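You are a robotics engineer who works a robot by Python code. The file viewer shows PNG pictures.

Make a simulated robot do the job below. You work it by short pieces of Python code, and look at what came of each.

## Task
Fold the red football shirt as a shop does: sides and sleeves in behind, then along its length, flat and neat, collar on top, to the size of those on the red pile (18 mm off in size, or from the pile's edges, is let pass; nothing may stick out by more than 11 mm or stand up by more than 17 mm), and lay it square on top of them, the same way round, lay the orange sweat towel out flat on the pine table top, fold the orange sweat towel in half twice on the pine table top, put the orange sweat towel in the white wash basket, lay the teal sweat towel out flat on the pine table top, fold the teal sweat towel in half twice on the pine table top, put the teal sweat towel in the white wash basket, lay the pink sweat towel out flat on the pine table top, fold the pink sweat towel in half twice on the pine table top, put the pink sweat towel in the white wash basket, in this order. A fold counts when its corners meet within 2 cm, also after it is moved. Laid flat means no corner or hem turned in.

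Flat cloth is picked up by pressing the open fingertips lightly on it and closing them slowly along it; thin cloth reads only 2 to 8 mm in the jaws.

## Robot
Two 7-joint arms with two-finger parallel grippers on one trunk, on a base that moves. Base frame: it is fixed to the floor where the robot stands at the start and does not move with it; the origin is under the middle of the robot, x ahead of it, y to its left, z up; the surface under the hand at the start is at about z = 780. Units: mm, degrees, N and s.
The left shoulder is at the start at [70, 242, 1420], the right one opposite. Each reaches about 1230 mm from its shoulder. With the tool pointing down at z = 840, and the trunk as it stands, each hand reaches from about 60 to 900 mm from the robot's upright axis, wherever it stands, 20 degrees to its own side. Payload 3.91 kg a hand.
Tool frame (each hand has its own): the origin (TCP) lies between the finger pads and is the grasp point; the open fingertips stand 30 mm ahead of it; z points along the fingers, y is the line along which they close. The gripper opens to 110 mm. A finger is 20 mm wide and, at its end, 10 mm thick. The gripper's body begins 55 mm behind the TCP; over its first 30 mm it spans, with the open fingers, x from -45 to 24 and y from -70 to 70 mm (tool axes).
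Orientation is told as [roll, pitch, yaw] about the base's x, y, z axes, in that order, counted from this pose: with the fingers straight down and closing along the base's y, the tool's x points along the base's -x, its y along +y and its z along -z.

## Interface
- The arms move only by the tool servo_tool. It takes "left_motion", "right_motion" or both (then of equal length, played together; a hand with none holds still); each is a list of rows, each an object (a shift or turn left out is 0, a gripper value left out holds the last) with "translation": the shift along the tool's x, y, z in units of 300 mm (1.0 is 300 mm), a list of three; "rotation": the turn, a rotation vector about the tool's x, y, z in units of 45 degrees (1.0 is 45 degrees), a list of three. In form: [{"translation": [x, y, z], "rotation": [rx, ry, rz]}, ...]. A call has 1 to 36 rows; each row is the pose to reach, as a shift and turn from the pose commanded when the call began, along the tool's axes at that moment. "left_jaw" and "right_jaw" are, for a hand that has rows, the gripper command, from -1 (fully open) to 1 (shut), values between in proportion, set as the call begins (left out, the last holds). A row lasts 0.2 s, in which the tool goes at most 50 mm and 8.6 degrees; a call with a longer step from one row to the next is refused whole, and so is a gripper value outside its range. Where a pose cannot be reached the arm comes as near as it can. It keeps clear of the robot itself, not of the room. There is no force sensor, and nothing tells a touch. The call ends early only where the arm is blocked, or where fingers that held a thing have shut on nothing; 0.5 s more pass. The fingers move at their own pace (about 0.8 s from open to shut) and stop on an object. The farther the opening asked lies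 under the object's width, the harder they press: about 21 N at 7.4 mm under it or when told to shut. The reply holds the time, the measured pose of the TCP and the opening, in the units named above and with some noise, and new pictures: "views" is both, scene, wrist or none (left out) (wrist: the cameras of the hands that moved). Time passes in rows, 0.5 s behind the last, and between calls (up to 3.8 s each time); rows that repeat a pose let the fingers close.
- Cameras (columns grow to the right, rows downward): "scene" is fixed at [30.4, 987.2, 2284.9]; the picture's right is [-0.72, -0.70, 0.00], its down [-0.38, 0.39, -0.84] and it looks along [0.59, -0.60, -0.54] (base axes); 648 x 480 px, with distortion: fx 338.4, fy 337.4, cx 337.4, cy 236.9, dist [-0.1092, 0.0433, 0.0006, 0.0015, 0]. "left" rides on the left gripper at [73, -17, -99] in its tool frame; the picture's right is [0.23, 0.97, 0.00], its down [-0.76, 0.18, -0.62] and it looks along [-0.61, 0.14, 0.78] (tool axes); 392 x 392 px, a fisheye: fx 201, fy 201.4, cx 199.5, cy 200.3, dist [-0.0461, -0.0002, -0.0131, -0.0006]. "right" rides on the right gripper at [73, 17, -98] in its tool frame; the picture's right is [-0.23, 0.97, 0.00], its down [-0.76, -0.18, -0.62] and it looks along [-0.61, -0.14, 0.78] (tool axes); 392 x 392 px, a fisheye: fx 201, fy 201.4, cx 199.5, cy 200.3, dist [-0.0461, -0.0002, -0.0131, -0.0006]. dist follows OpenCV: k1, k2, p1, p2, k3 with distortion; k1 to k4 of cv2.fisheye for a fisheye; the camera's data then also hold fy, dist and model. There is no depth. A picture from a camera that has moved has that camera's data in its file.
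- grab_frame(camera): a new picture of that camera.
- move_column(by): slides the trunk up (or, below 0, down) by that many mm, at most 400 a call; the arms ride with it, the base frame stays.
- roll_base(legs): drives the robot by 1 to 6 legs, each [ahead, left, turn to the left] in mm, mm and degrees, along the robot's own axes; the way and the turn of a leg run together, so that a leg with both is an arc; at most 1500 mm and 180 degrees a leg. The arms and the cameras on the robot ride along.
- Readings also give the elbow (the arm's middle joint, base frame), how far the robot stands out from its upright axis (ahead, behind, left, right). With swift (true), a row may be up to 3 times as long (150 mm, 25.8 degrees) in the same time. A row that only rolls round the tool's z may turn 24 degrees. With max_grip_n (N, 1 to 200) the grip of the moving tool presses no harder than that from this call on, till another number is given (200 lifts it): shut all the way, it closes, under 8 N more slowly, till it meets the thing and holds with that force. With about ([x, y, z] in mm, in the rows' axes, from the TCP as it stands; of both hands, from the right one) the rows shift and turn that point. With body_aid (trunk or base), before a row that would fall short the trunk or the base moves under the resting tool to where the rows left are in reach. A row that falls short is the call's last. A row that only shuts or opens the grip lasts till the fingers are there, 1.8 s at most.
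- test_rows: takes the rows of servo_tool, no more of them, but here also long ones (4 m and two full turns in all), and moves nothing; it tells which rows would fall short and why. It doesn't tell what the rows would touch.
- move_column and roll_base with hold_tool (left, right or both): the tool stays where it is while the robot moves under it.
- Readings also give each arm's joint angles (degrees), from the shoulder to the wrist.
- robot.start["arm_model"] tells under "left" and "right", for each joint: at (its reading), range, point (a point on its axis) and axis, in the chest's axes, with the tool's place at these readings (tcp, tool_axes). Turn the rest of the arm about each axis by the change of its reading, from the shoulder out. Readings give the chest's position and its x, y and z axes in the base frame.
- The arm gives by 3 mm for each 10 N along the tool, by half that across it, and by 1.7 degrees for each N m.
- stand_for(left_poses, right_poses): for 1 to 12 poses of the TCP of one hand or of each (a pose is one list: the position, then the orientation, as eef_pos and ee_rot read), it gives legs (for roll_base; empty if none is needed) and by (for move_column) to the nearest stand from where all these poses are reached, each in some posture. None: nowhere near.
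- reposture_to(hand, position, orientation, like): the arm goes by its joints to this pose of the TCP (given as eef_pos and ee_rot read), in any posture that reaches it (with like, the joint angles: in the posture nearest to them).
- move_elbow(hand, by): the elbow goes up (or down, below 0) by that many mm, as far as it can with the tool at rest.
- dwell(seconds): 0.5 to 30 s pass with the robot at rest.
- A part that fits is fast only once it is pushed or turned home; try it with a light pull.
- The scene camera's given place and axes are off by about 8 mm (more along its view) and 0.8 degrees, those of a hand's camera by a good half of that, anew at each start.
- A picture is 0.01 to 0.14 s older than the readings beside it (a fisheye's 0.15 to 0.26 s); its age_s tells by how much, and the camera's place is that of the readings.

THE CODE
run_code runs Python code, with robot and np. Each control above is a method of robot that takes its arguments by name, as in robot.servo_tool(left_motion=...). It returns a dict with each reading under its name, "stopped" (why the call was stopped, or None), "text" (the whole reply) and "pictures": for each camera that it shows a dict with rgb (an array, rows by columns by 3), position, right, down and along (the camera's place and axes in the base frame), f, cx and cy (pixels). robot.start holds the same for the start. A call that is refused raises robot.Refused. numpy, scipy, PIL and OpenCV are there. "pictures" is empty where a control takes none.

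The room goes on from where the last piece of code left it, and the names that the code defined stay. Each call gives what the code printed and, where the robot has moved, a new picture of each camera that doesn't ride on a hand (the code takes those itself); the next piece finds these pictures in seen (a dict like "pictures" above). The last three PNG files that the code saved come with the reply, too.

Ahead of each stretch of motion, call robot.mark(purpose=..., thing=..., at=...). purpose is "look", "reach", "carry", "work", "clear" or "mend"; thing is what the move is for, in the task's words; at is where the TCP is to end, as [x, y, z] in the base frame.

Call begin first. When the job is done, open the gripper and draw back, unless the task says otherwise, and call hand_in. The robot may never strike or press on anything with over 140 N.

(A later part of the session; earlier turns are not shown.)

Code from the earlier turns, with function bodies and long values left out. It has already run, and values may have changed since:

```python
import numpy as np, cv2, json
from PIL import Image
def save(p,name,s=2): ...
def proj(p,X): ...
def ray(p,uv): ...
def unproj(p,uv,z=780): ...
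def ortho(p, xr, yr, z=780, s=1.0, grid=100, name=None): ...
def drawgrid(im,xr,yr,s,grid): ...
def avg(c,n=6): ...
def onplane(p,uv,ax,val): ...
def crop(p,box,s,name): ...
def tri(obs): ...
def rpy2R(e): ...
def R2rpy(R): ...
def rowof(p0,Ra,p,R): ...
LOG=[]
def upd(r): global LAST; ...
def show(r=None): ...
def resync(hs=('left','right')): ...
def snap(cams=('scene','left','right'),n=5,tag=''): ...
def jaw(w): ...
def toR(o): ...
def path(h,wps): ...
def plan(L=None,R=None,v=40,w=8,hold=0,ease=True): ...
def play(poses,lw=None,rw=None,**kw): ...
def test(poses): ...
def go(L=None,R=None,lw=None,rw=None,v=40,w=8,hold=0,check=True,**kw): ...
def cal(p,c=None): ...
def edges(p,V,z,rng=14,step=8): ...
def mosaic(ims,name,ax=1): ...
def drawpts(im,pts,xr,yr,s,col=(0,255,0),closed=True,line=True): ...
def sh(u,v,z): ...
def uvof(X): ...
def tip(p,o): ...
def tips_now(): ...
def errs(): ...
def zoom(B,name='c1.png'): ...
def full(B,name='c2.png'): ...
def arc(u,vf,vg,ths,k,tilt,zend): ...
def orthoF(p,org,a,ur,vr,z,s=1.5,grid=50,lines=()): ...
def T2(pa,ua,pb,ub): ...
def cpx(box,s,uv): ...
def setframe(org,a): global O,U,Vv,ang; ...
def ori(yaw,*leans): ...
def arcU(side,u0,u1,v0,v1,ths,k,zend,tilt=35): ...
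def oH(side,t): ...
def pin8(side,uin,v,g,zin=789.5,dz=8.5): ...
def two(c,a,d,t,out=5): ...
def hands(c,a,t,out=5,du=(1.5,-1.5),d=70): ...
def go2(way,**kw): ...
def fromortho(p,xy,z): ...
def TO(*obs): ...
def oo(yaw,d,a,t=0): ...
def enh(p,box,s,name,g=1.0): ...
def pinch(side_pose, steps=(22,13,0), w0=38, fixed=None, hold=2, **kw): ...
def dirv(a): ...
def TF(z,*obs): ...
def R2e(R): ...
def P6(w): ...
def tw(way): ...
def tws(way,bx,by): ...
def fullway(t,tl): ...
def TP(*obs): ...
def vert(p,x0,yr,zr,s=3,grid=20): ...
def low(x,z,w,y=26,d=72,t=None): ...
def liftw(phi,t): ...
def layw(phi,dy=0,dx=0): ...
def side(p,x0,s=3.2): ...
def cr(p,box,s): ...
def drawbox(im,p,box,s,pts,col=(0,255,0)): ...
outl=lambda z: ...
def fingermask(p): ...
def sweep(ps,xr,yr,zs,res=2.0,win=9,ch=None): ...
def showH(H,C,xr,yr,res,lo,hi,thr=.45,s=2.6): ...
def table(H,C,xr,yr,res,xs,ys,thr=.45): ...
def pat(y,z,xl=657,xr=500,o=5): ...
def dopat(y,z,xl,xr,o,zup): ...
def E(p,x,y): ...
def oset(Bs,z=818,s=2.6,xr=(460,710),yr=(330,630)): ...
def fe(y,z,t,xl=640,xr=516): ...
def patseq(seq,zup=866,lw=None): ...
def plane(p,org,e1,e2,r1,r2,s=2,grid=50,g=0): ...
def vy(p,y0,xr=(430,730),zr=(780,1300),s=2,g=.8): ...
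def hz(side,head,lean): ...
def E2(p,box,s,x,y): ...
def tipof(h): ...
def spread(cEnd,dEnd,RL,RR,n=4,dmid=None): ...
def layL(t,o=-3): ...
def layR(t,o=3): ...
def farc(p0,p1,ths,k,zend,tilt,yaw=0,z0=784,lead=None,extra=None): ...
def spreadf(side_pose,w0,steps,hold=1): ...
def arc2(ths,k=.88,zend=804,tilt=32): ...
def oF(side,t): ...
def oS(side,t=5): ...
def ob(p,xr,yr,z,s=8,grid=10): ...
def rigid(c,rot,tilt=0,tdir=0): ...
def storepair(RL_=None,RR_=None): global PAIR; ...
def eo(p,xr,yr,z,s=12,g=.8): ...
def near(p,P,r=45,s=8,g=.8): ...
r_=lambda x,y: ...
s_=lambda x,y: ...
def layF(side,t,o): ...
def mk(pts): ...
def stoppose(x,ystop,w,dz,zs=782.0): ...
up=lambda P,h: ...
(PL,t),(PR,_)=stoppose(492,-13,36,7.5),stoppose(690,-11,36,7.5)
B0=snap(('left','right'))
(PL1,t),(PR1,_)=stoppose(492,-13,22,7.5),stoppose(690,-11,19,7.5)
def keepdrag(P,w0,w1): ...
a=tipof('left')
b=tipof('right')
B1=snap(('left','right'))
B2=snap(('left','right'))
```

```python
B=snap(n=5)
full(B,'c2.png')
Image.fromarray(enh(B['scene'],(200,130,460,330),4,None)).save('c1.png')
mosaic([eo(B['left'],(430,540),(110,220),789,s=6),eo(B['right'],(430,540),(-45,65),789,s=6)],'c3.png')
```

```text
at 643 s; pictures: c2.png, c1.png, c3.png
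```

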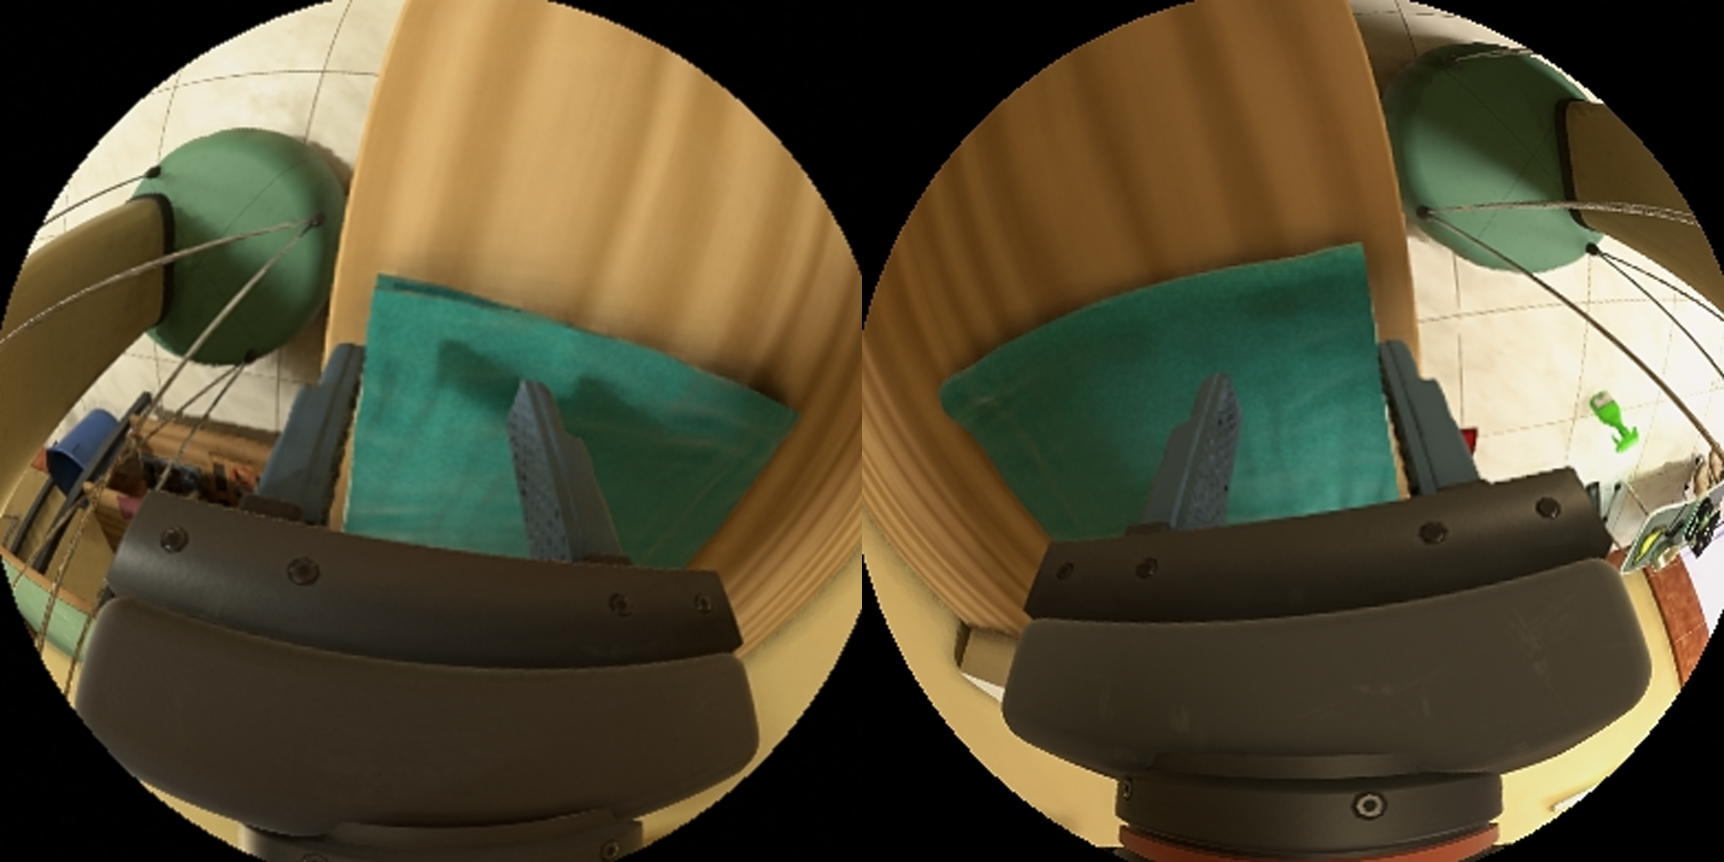

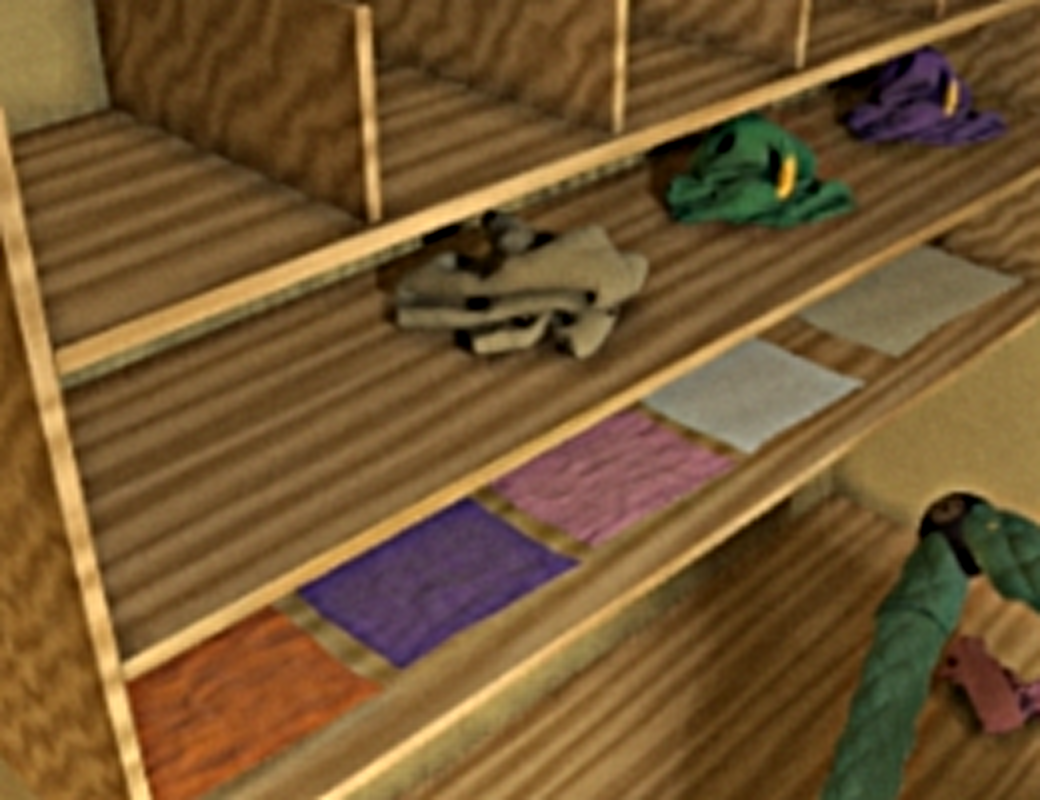

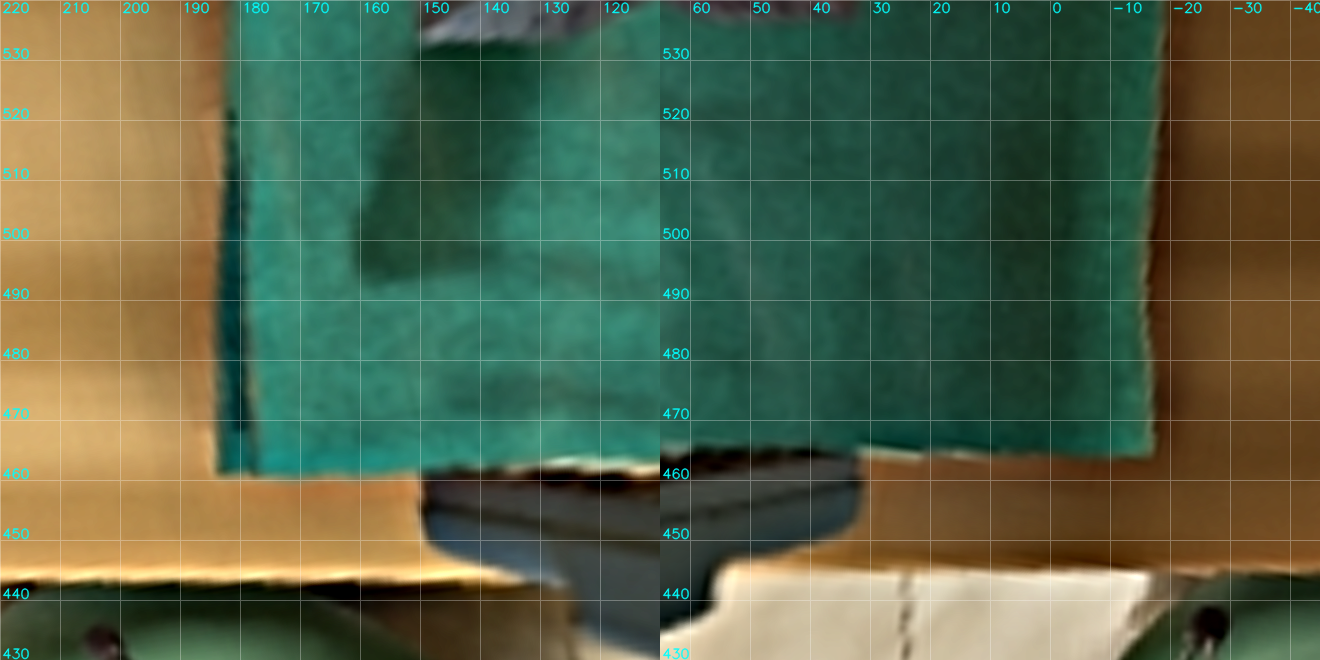

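```python
RL=ori(-90); RR=ori(90)
pL=np.array([496,157,782.]); pR=np.array([500,10,782.])
robot.mark(purpose='reach',thing='teal sweat towel, corners of the near edge',at=[496,157,812])
go(L=[tip(pL+[0,0,18],RL),tip(pL,RL)],R=[tip(pR+[0,0,18],RR),tip(pR,RR)],v=25,hold=1)
r=pinch({'left':(pL,RL),'right':(pR,RR)},steps=(40,28,16,0),w0=52,fixed={'left':(1,0,0),'right':(1,0,0)},hold=1)
show()
B=snap(('left','right'),4); full(B,'c2.png')
```

```text
left [518.9, 156.6, 815.8] [-0.3, 0.0, -90.0] w 11.6 cmd [520. 157. 812.] [  0.   0. -90.] elb [493.0, 609.0, 1221.0] q [73.2, 49.1, -118.7, 129.7, 52.5, -67.7, 1.2]
right [523.6, 11.3, 816.2] [0.0, 0.0, 90.1] w 11.6 cmd [524.  10. 812.] [ 0.  0. 90.] elb [618.0, -449.0, 1184.0] q [73.1, 23.5, -115.9, 121.0, 58.1, -71.9, 16.2]
t 647.4 stopped None base [64.1, -21.8, 0.0] chest [74.2, -19.1, 1346.5]
at 647 s; pictures: scene, c2.png
```

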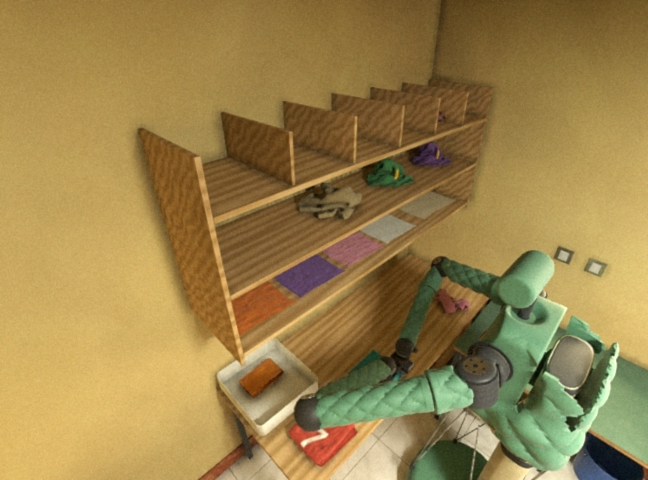

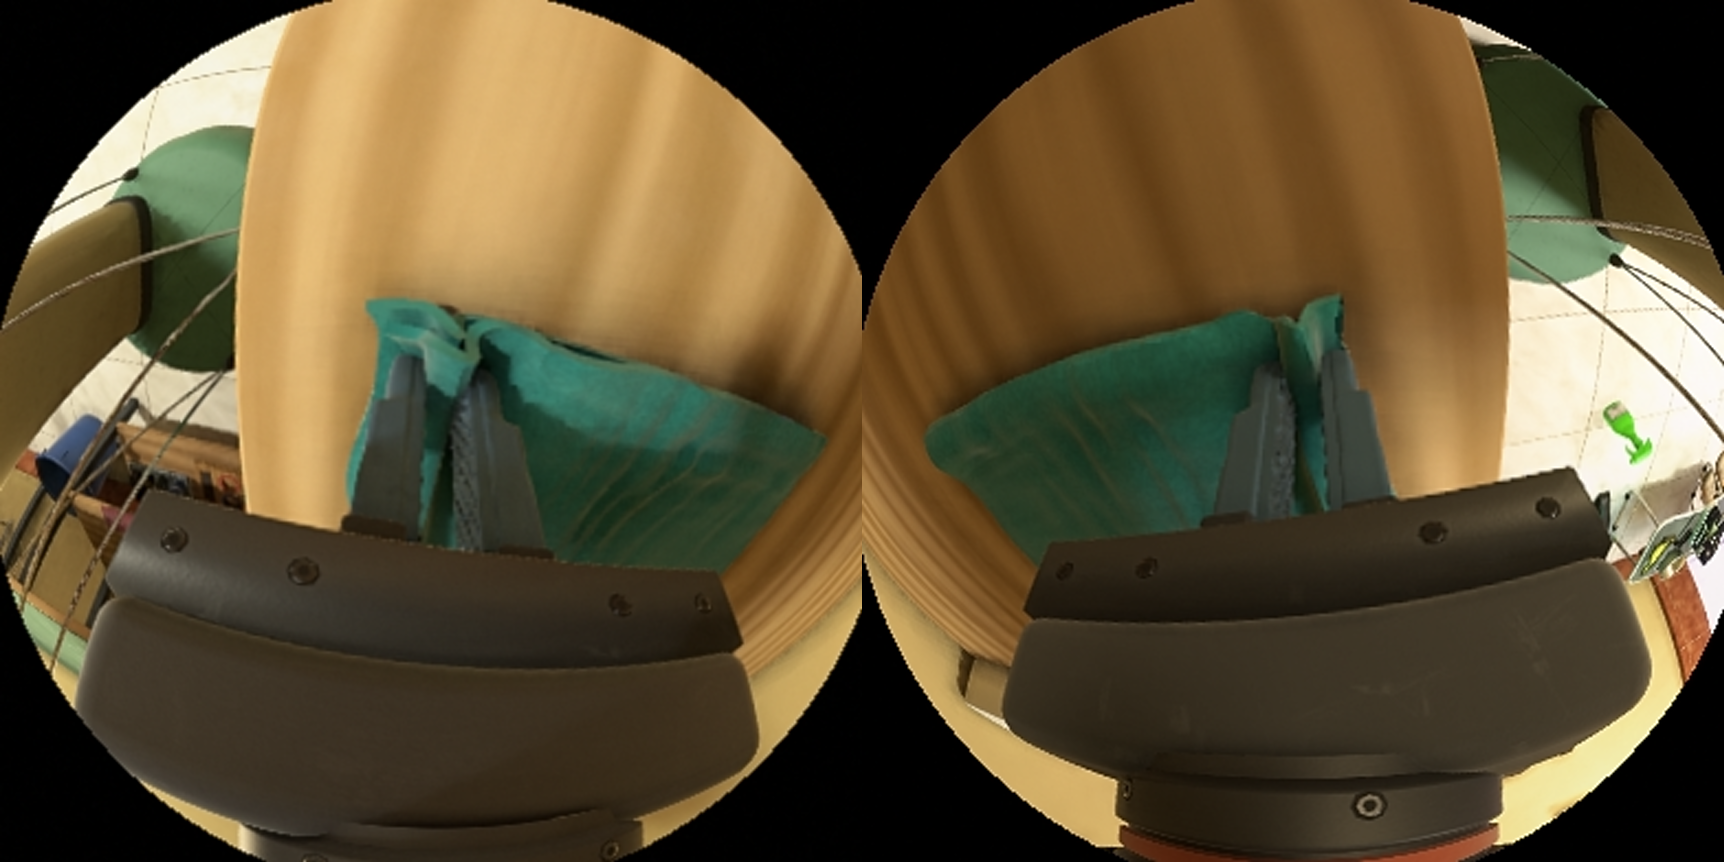

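```python
p0L=tipof('left'); p0R=tipof('right'); p1L=(659,160); p1R=(663,11)
robot.mark(purpose='work',thing='teal sweat towel, second fold',at=[650,160,836])
aL=farc(p0L,p1L,[25,50,75],.8,810,30,yaw=-90,z0=786,lead=0); aR=farc(p0R,p1R,[25,50,75],.8,810,30,yaw=90,z0=786,lead=0)
go(L=aL,R=aR,v=18,w=5)
show()
B=snap(('left','right'),4); full(B,'c2.png')
```

```text
left [575.2, 158.4, 879.0] [-7.3, -0.1, -90.1] w 10.8 cmd [575.4 158.1 879.5] [ -7.5   0.  -90. ] elb [504.0, 611.0, 1265.0] q [79.8, 49.6, -114.3, 126.7, 71.3, -70.2, -9.1]
right [579.6, 11.1, 878.5] [7.5, 0.0, 90.1] w 10.8 cmd [579.4  10.4 879.5] [ 7.5  0.  90. ] elb [625.0, -464.0, 1231.0] q [78.2, 25.4, -110.6, 117.9, 74.9, -72.2, 5.6]
t 649.8 stopped None base [64.1, -21.8, 0.0] chest [77.8, -18.7, 1346.5]
at 650 s; pictures: scene, c2.png
```

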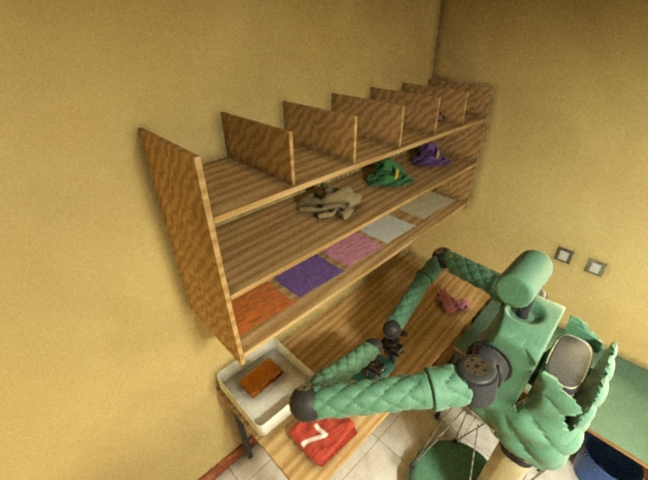

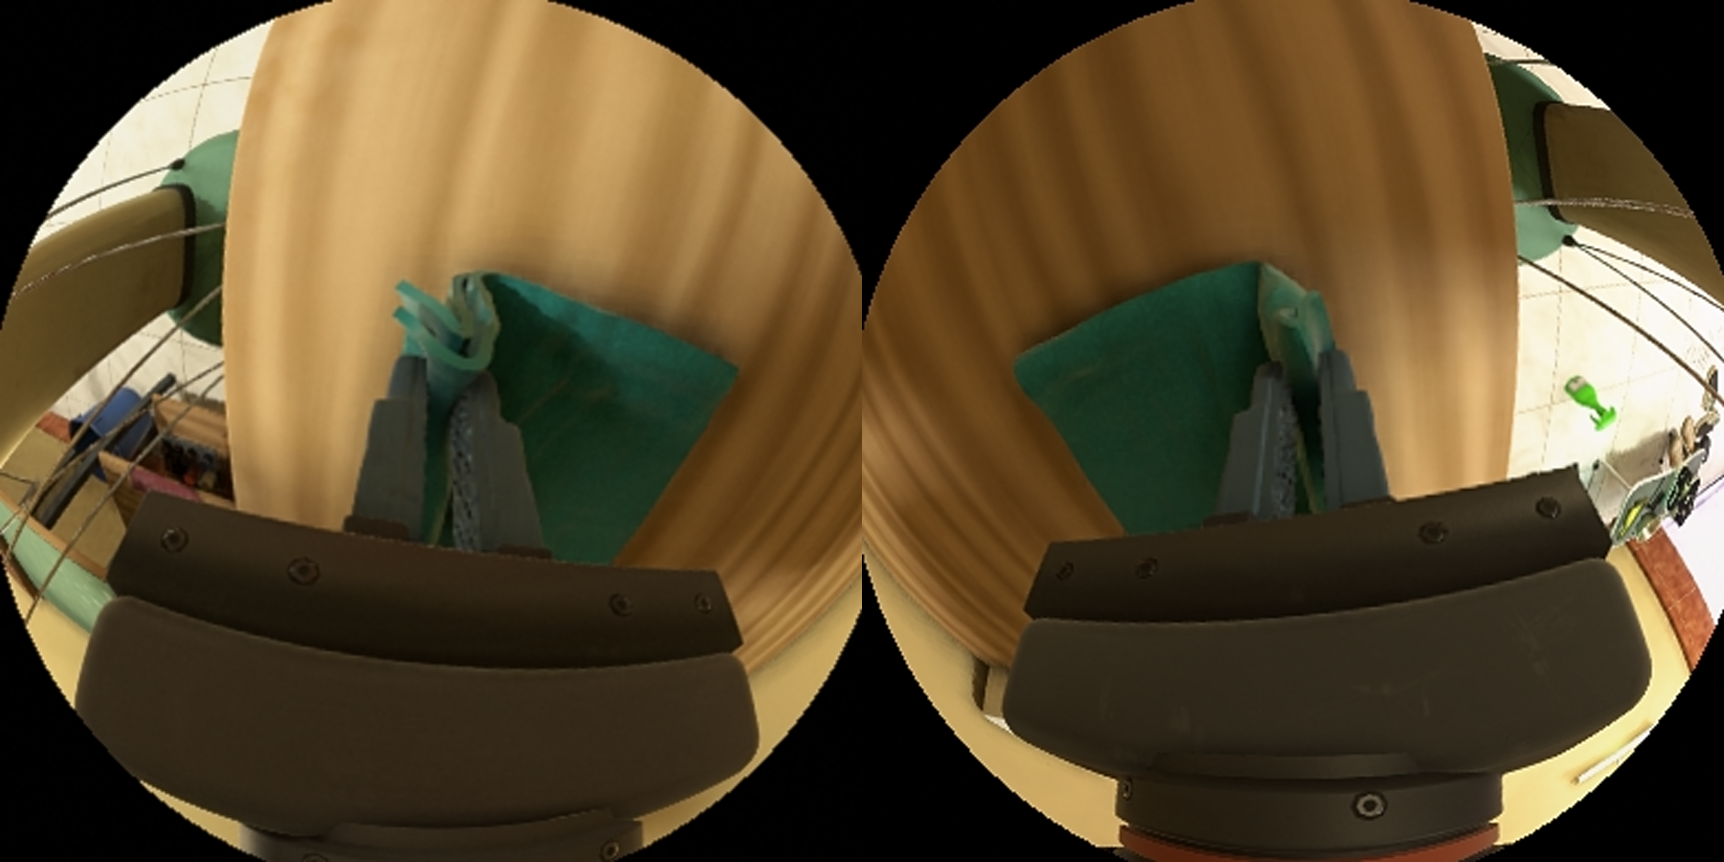

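```python
aL=farc(p0L,p1L,[100,125,150],.8,810,30,yaw=-90,z0=786,lead=0); aR=farc(p0R,p1R,[100,125,150],.8,810,30,yaw=90,z0=786,lead=0)
go(L=aL,R=aR,v=18,w=5)
show()
B=snap(('left','right'),4); full(B,'c2.png')
mosaic([eo(B['left'],(570,770),(100,230),789,s=5),eo(B['right'],(570,770),(-60,70),789,s=5)],'c3.png')
```

```text
left [661.3, 159.9, 860.8] [-23.5, -0.1, -90.1] w 10.8 cmd [661.7 159.8 861.3] [-23.6   0.  -90. ] elb [541.0, 571.0, 1259.0] q [79.6, 43.8, -111.6, 108.7, 94.6, -75.0, -27.5]
right [665.8, 12.2, 860.6] [23.5, 0.1, 90.2] w 10.8 cmd [665.7  10.9 861.3] [23.6  0.  90. ] elb [627.0, -448.0, 1213.0] q [76.0, 23.6, -106.4, 100.5, 95.8, -76.1, -15.3]
t 651.7 stopped None base [64.1, -21.8, 0.0] chest [79.5, -19.0, 1346.4]
at 652 s; pictures: scene, c2.png, c3.png
```

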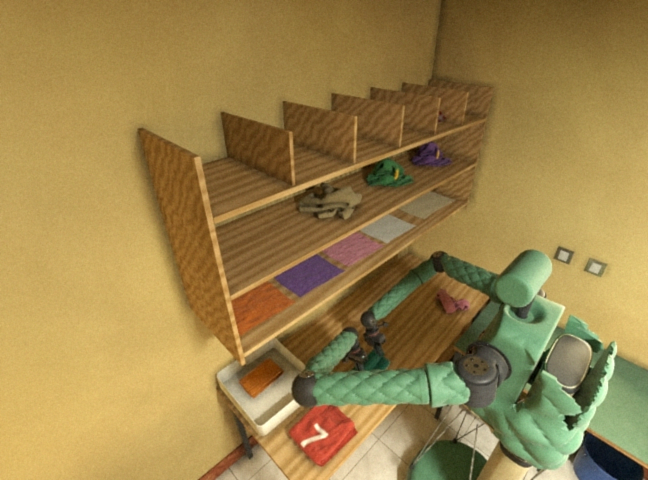

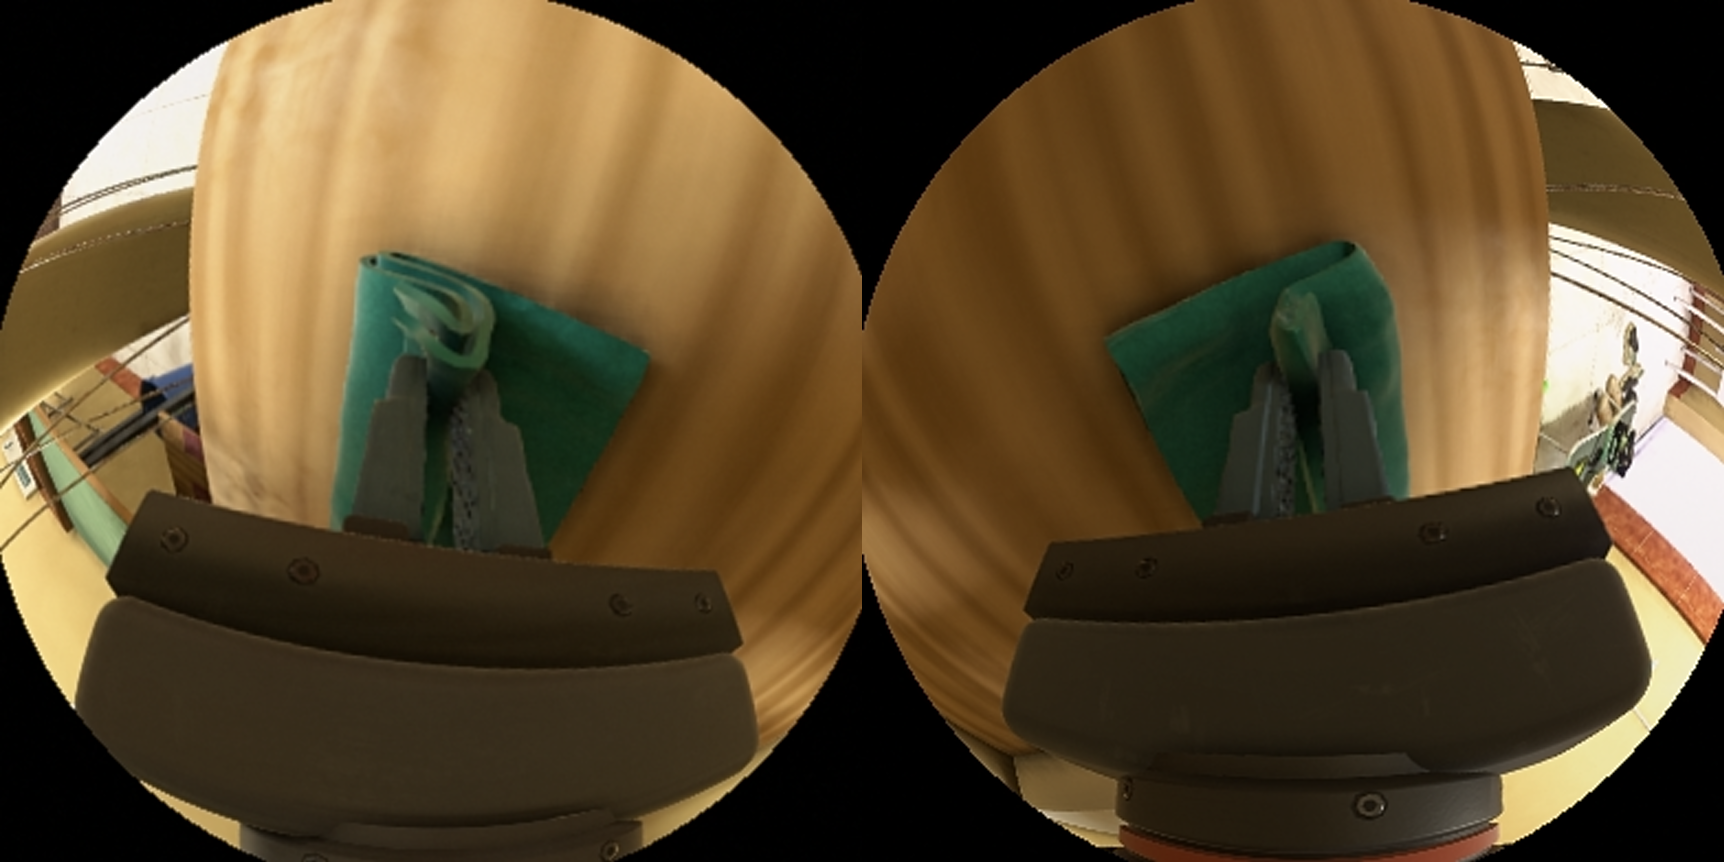

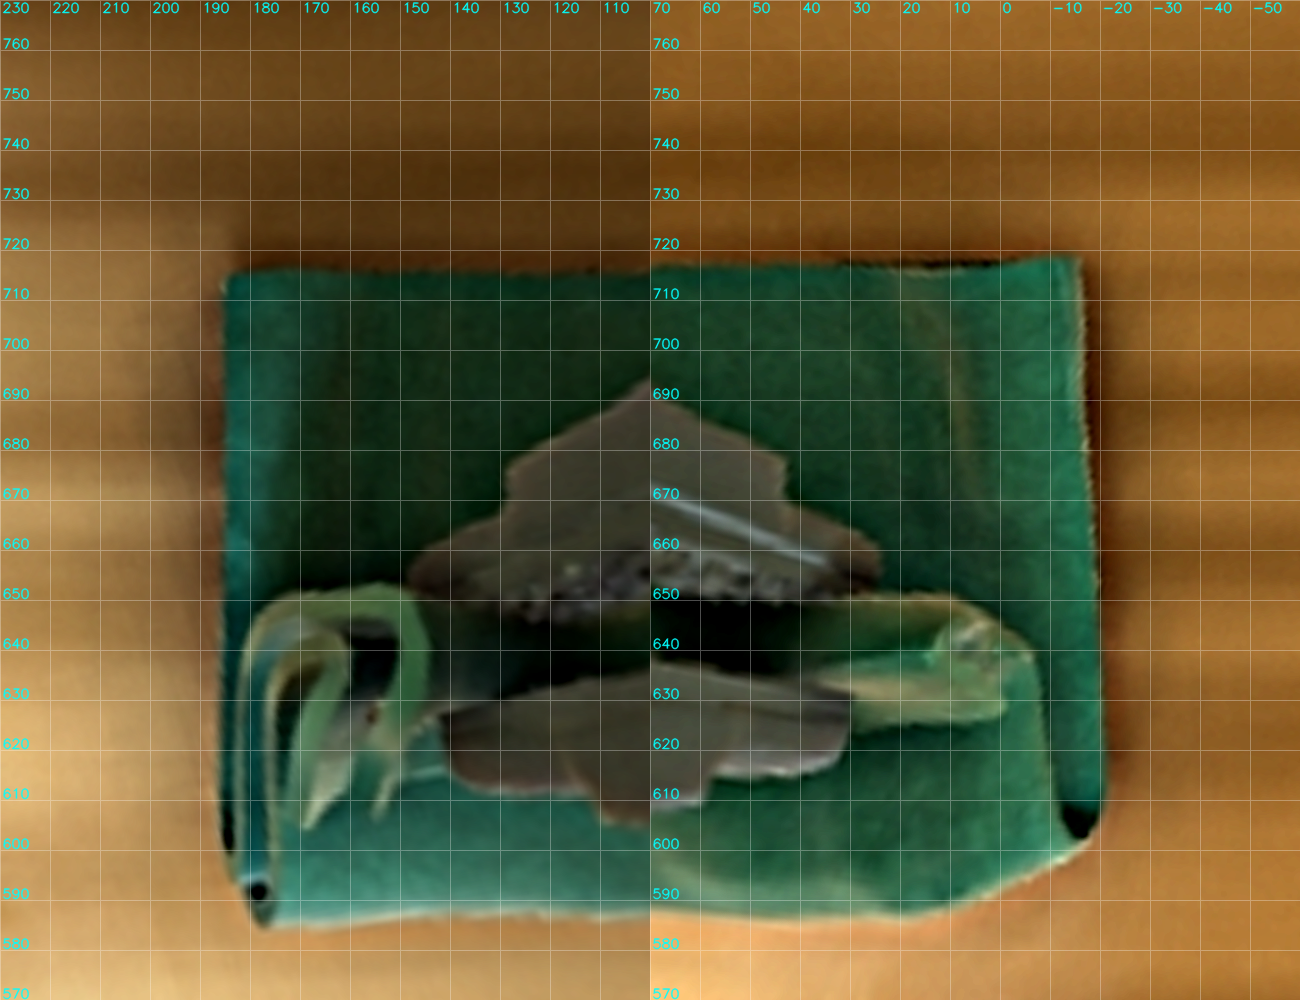

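```python
RLt=ori(-90,(0,30)); RRt=ori(90,(0,30))
go(L=[tip((650,160.5,810),RLt)],R=[tip((653,10.5,810),RRt)],v=12,w=4,hold=1)
robot.mark(purpose='clear',thing='teal sweat towel',at=[662,160,876])
go(L=[tip((650,160.5,816),RLt)],R=[tip((653,10.5,816),RRt)],lw=26,rw=26,hold=1,check=False)
go(L=[tip((650,160.5,828),RLt),tip((648,160.5,852),ori(-90,(0,22)))],R=[tip((653,10.5,828),RRt),tip((651,10.5,852),ori(90,(0,22)))],lw=56,rw=56,v=10,w=4,check=False)
show()
B=snap(('left','right'),4); full(B,'c2.png')
mosaic([eo(B['left'],(570,770),(100,230),797,s=5),eo(B['right'],(570,770),(-60,70),797,s=5)],'c3.png')
```

```text
left [659.2, 160.4, 879.0] [-21.9, -0.1, -90.0] w 55.9 cmd [659.2 160.5 879.8] [-22.   0. -90.] elb [536.0, 578.0, 1268.0] q [80.8, 44.8, -111.1, 110.9, 93.7, -75.2, -25.9]
right [662.3, 11.2, 879.3] [22.0, -0.1, 90.0] w 55.6 cmd [662.2  10.5 879.8] [22.  0. 90.] elb [628.0, -455.0, 1225.0] q [77.3, 24.4, -106.0, 102.9, 95.1, -76.0, -13.4]
t 656.1 stopped None base [64.1, -21.8, 0.0] chest [79.0, -18.9, 1345.8]
at 656 s; pictures: scene, c2.png, c3.png
```

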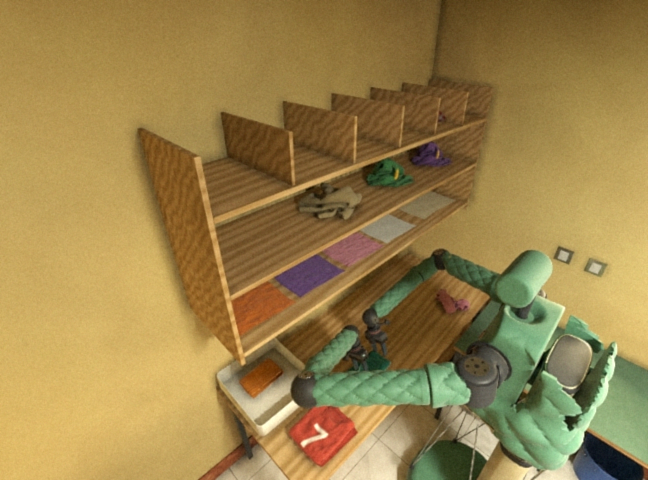

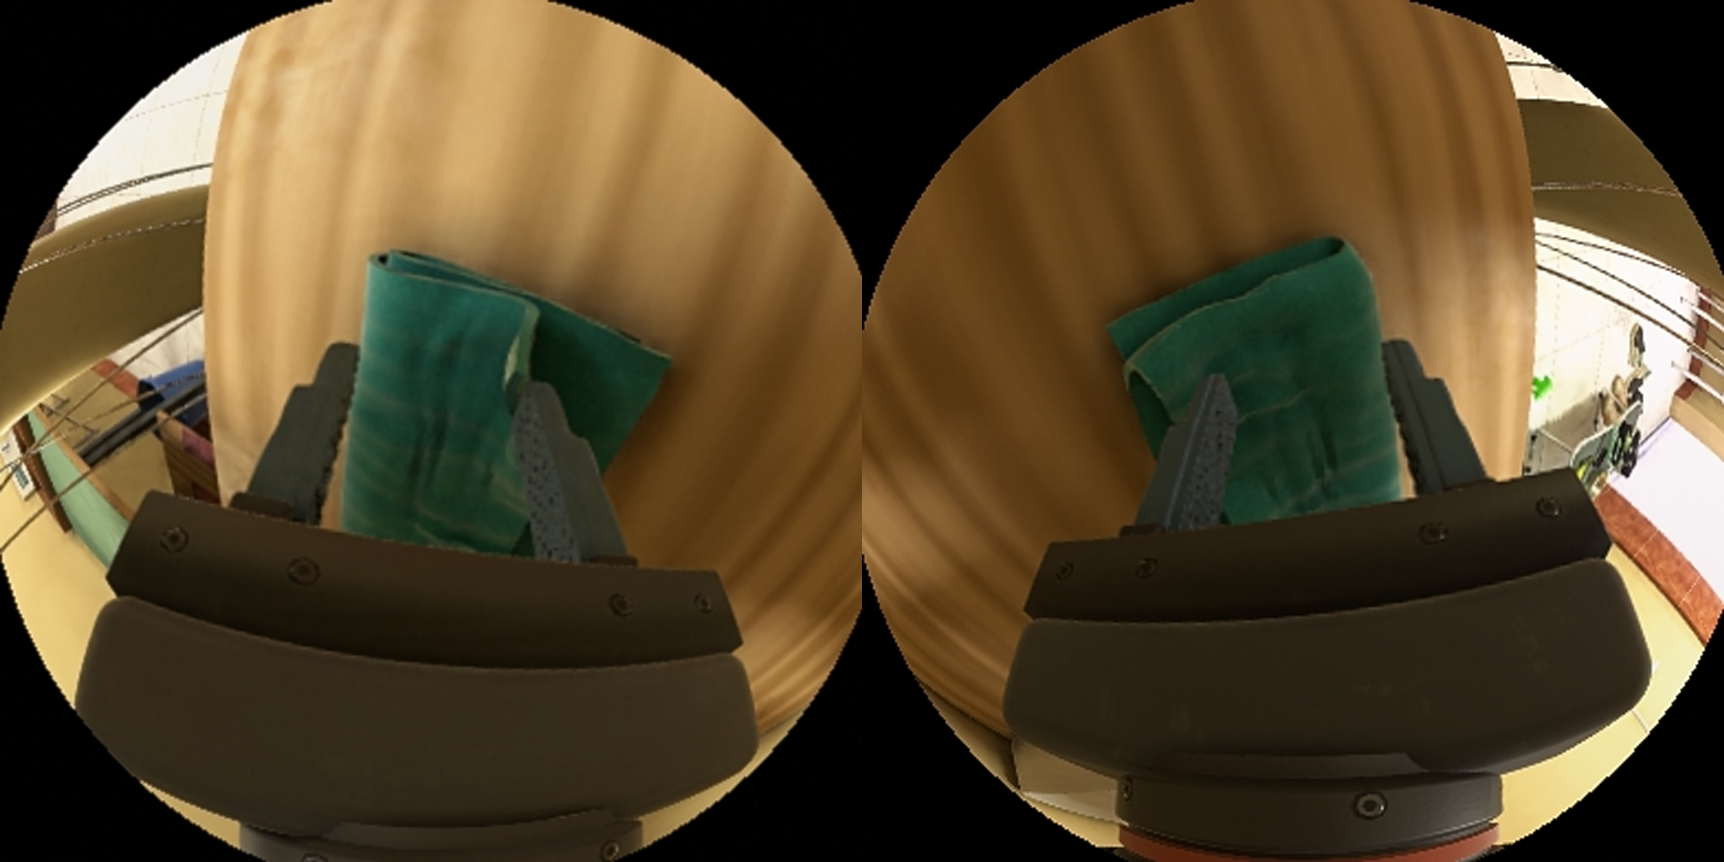

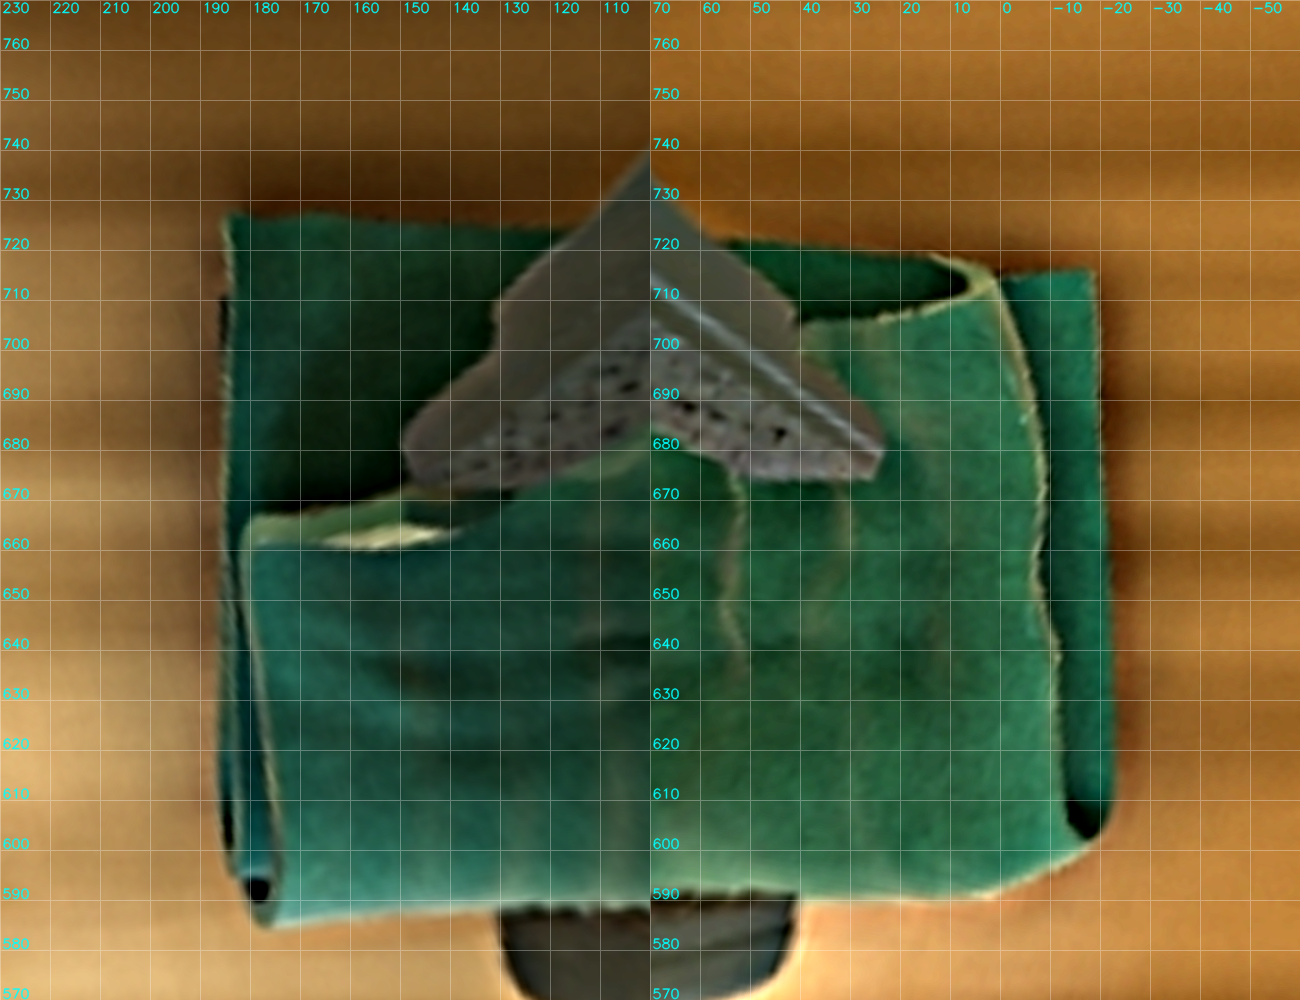

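```python
go(L=[tip((662,160.5,866),ori(-90,(0,14))),tip((668,162,885),ori(-90))],R=[tip((656,10.5,866),ori(90,(0,14))),tip((662,8,885),ori(90))],lw=64,rw=64,v=15,w=5)
show()
B=snap(('left','right'),5); full(B,'c2.png')
mosaic([eo(B['left'],(570,770),(100,230),797,s=5),eo(B['right'],(570,770),(-60,70),797,s=5)],'c3.png')
```

```text
left [668.0, 162.6, 913.8] [-0.1, 0.0, -89.9] w 63.7 cmd [668. 162. 915.] [  0.   0. -90.] elb [516.0, 604.0, 1294.0] q [84.1, 48.6, -112.1, 121.1, 71.6, -69.7, -13.2]
right [662.1, 8.8, 914.8] [-0.1, -0.1, 90.0] w 63.7 cmd [662.   8. 915.] [ 0.  0. 90.] elb [632.0, -467.0, 1271.0] q [82.7, 25.7, -109.4, 114.1, 73.4, -72.3, 2.2]
t 657.8 stopped None base [64.1, -21.8, 0.0] chest [78.1, -18.9, 1346.7]
at 658 s; pictures: scene, c2.png, c3.png
```

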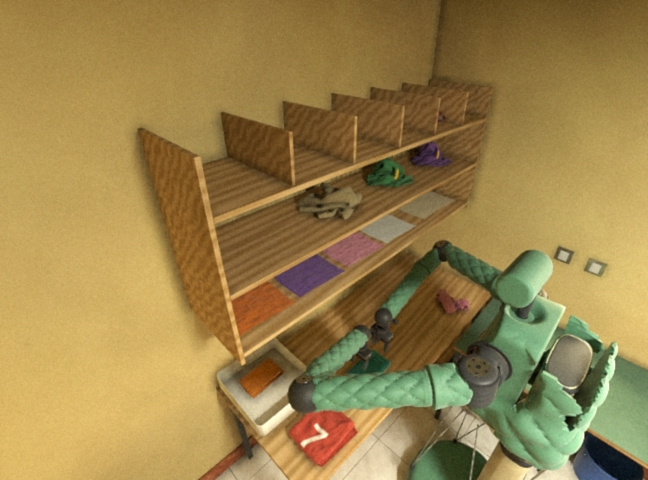

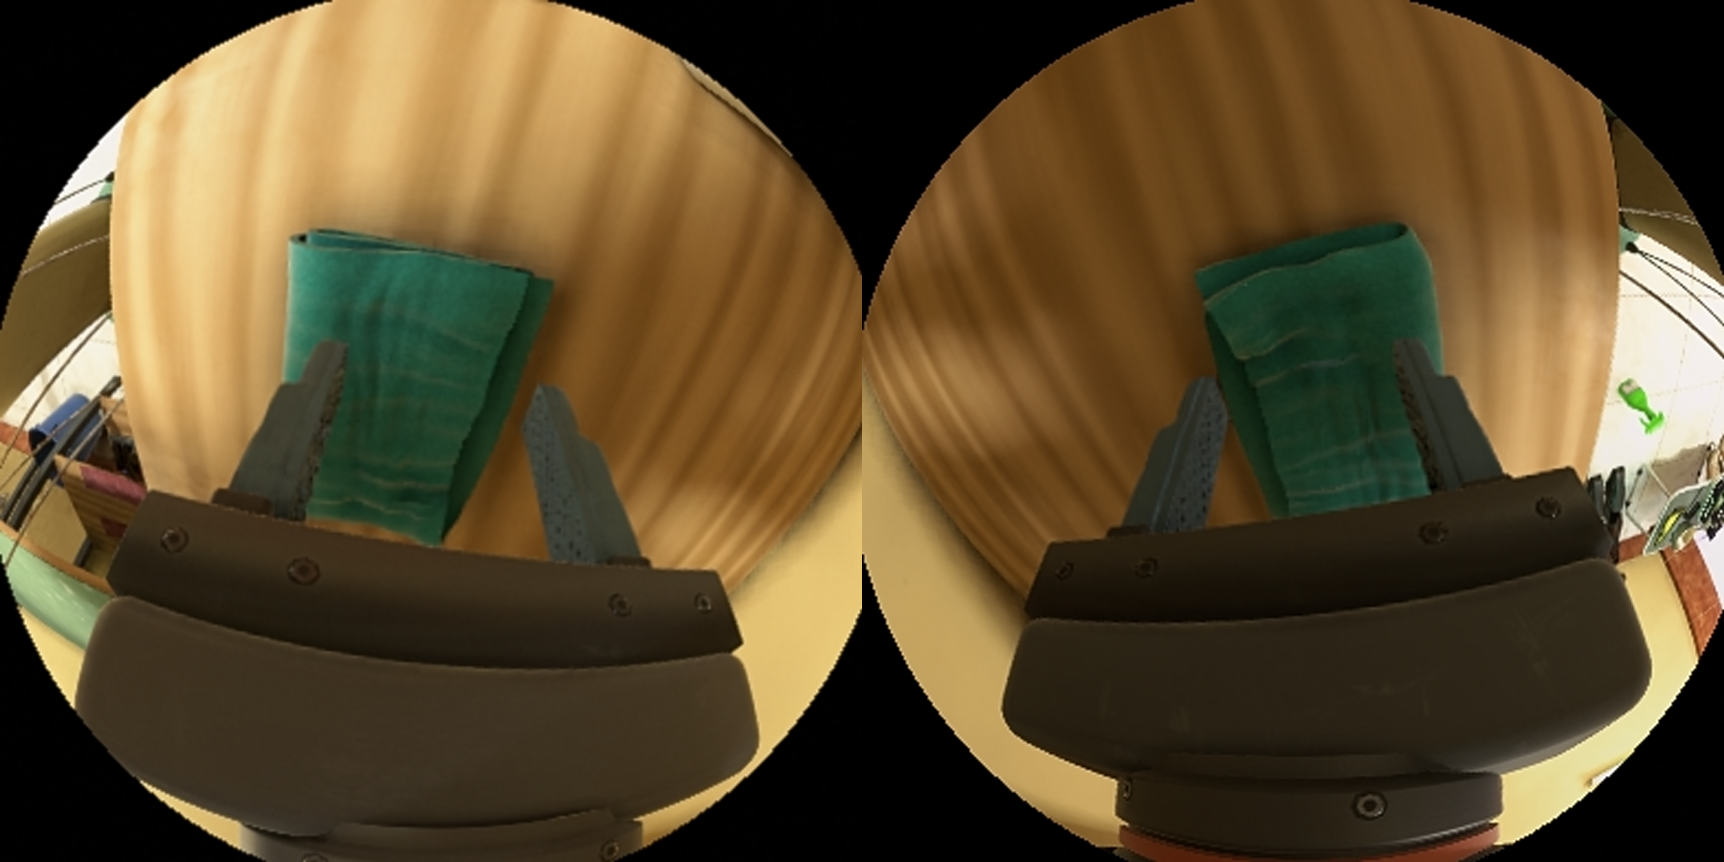

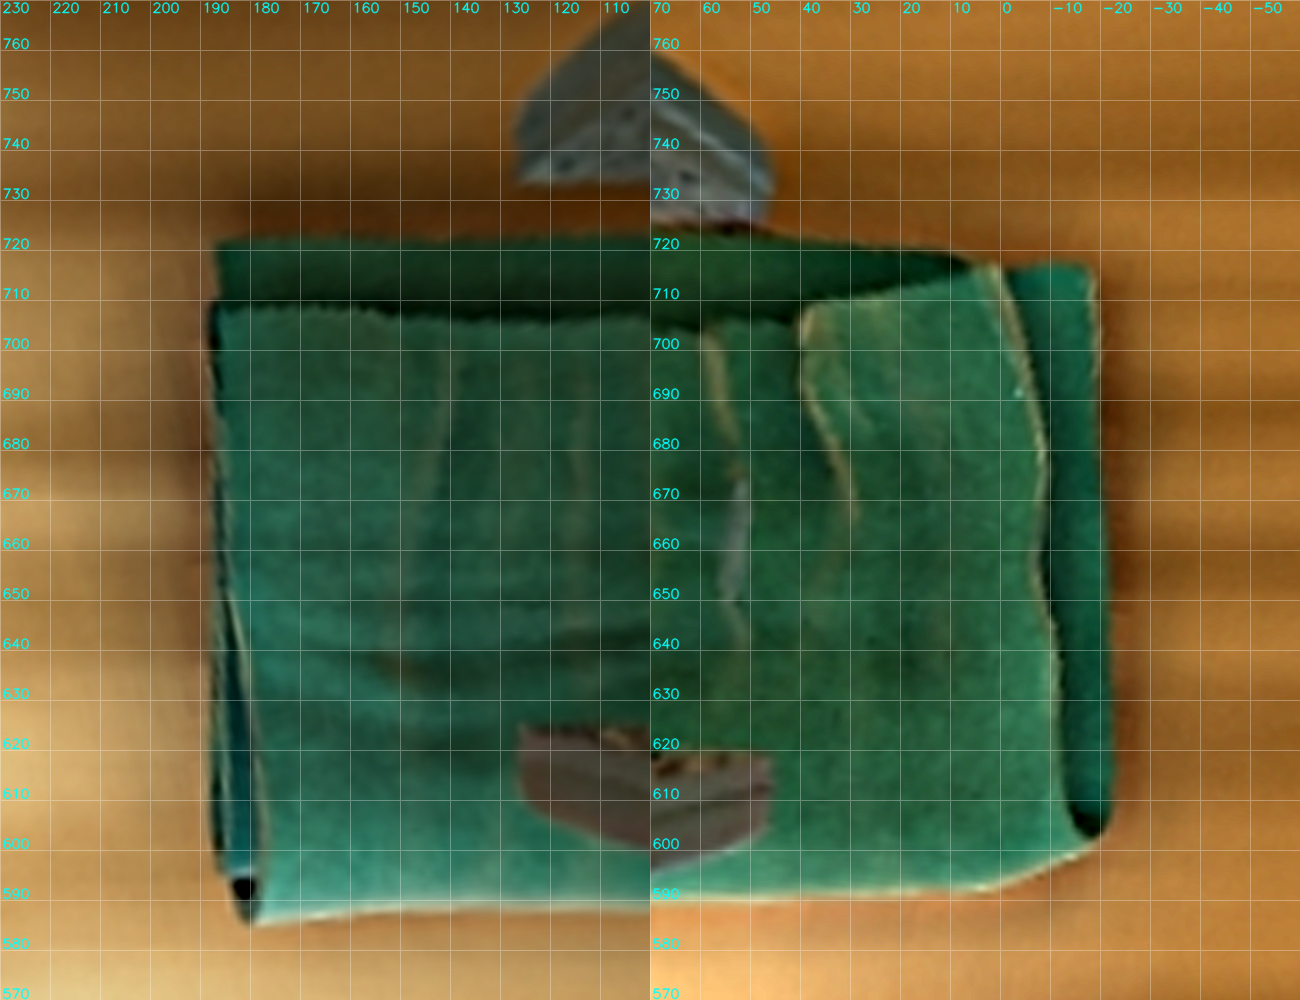

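```python
P1={p['cam']:p for p in LOG[-4:-2]}; P2={p['cam']:p for p in LOG[-2:]}
a,oa=near(P1['right'],(716,-5,800),r=40,s=9); b,ob=near(P2['right'],(716,-5,800),r=40,s=9)
c,oc=near(P2['left'],(716,-5,800),r=40,s=9); d,od=near(P2['left'],(716,186,795),r=40,s=9)
print(oa,ob,oc,od)
Image.fromarray(np.concatenate([np.concatenate([a,b],1),np.concatenate([c,d],1)],0)).save('c1.png')
```

```text
(75, 120) (113, 93) (165, 201) (206, 86)
at 658 s; pictures: c1.png
```

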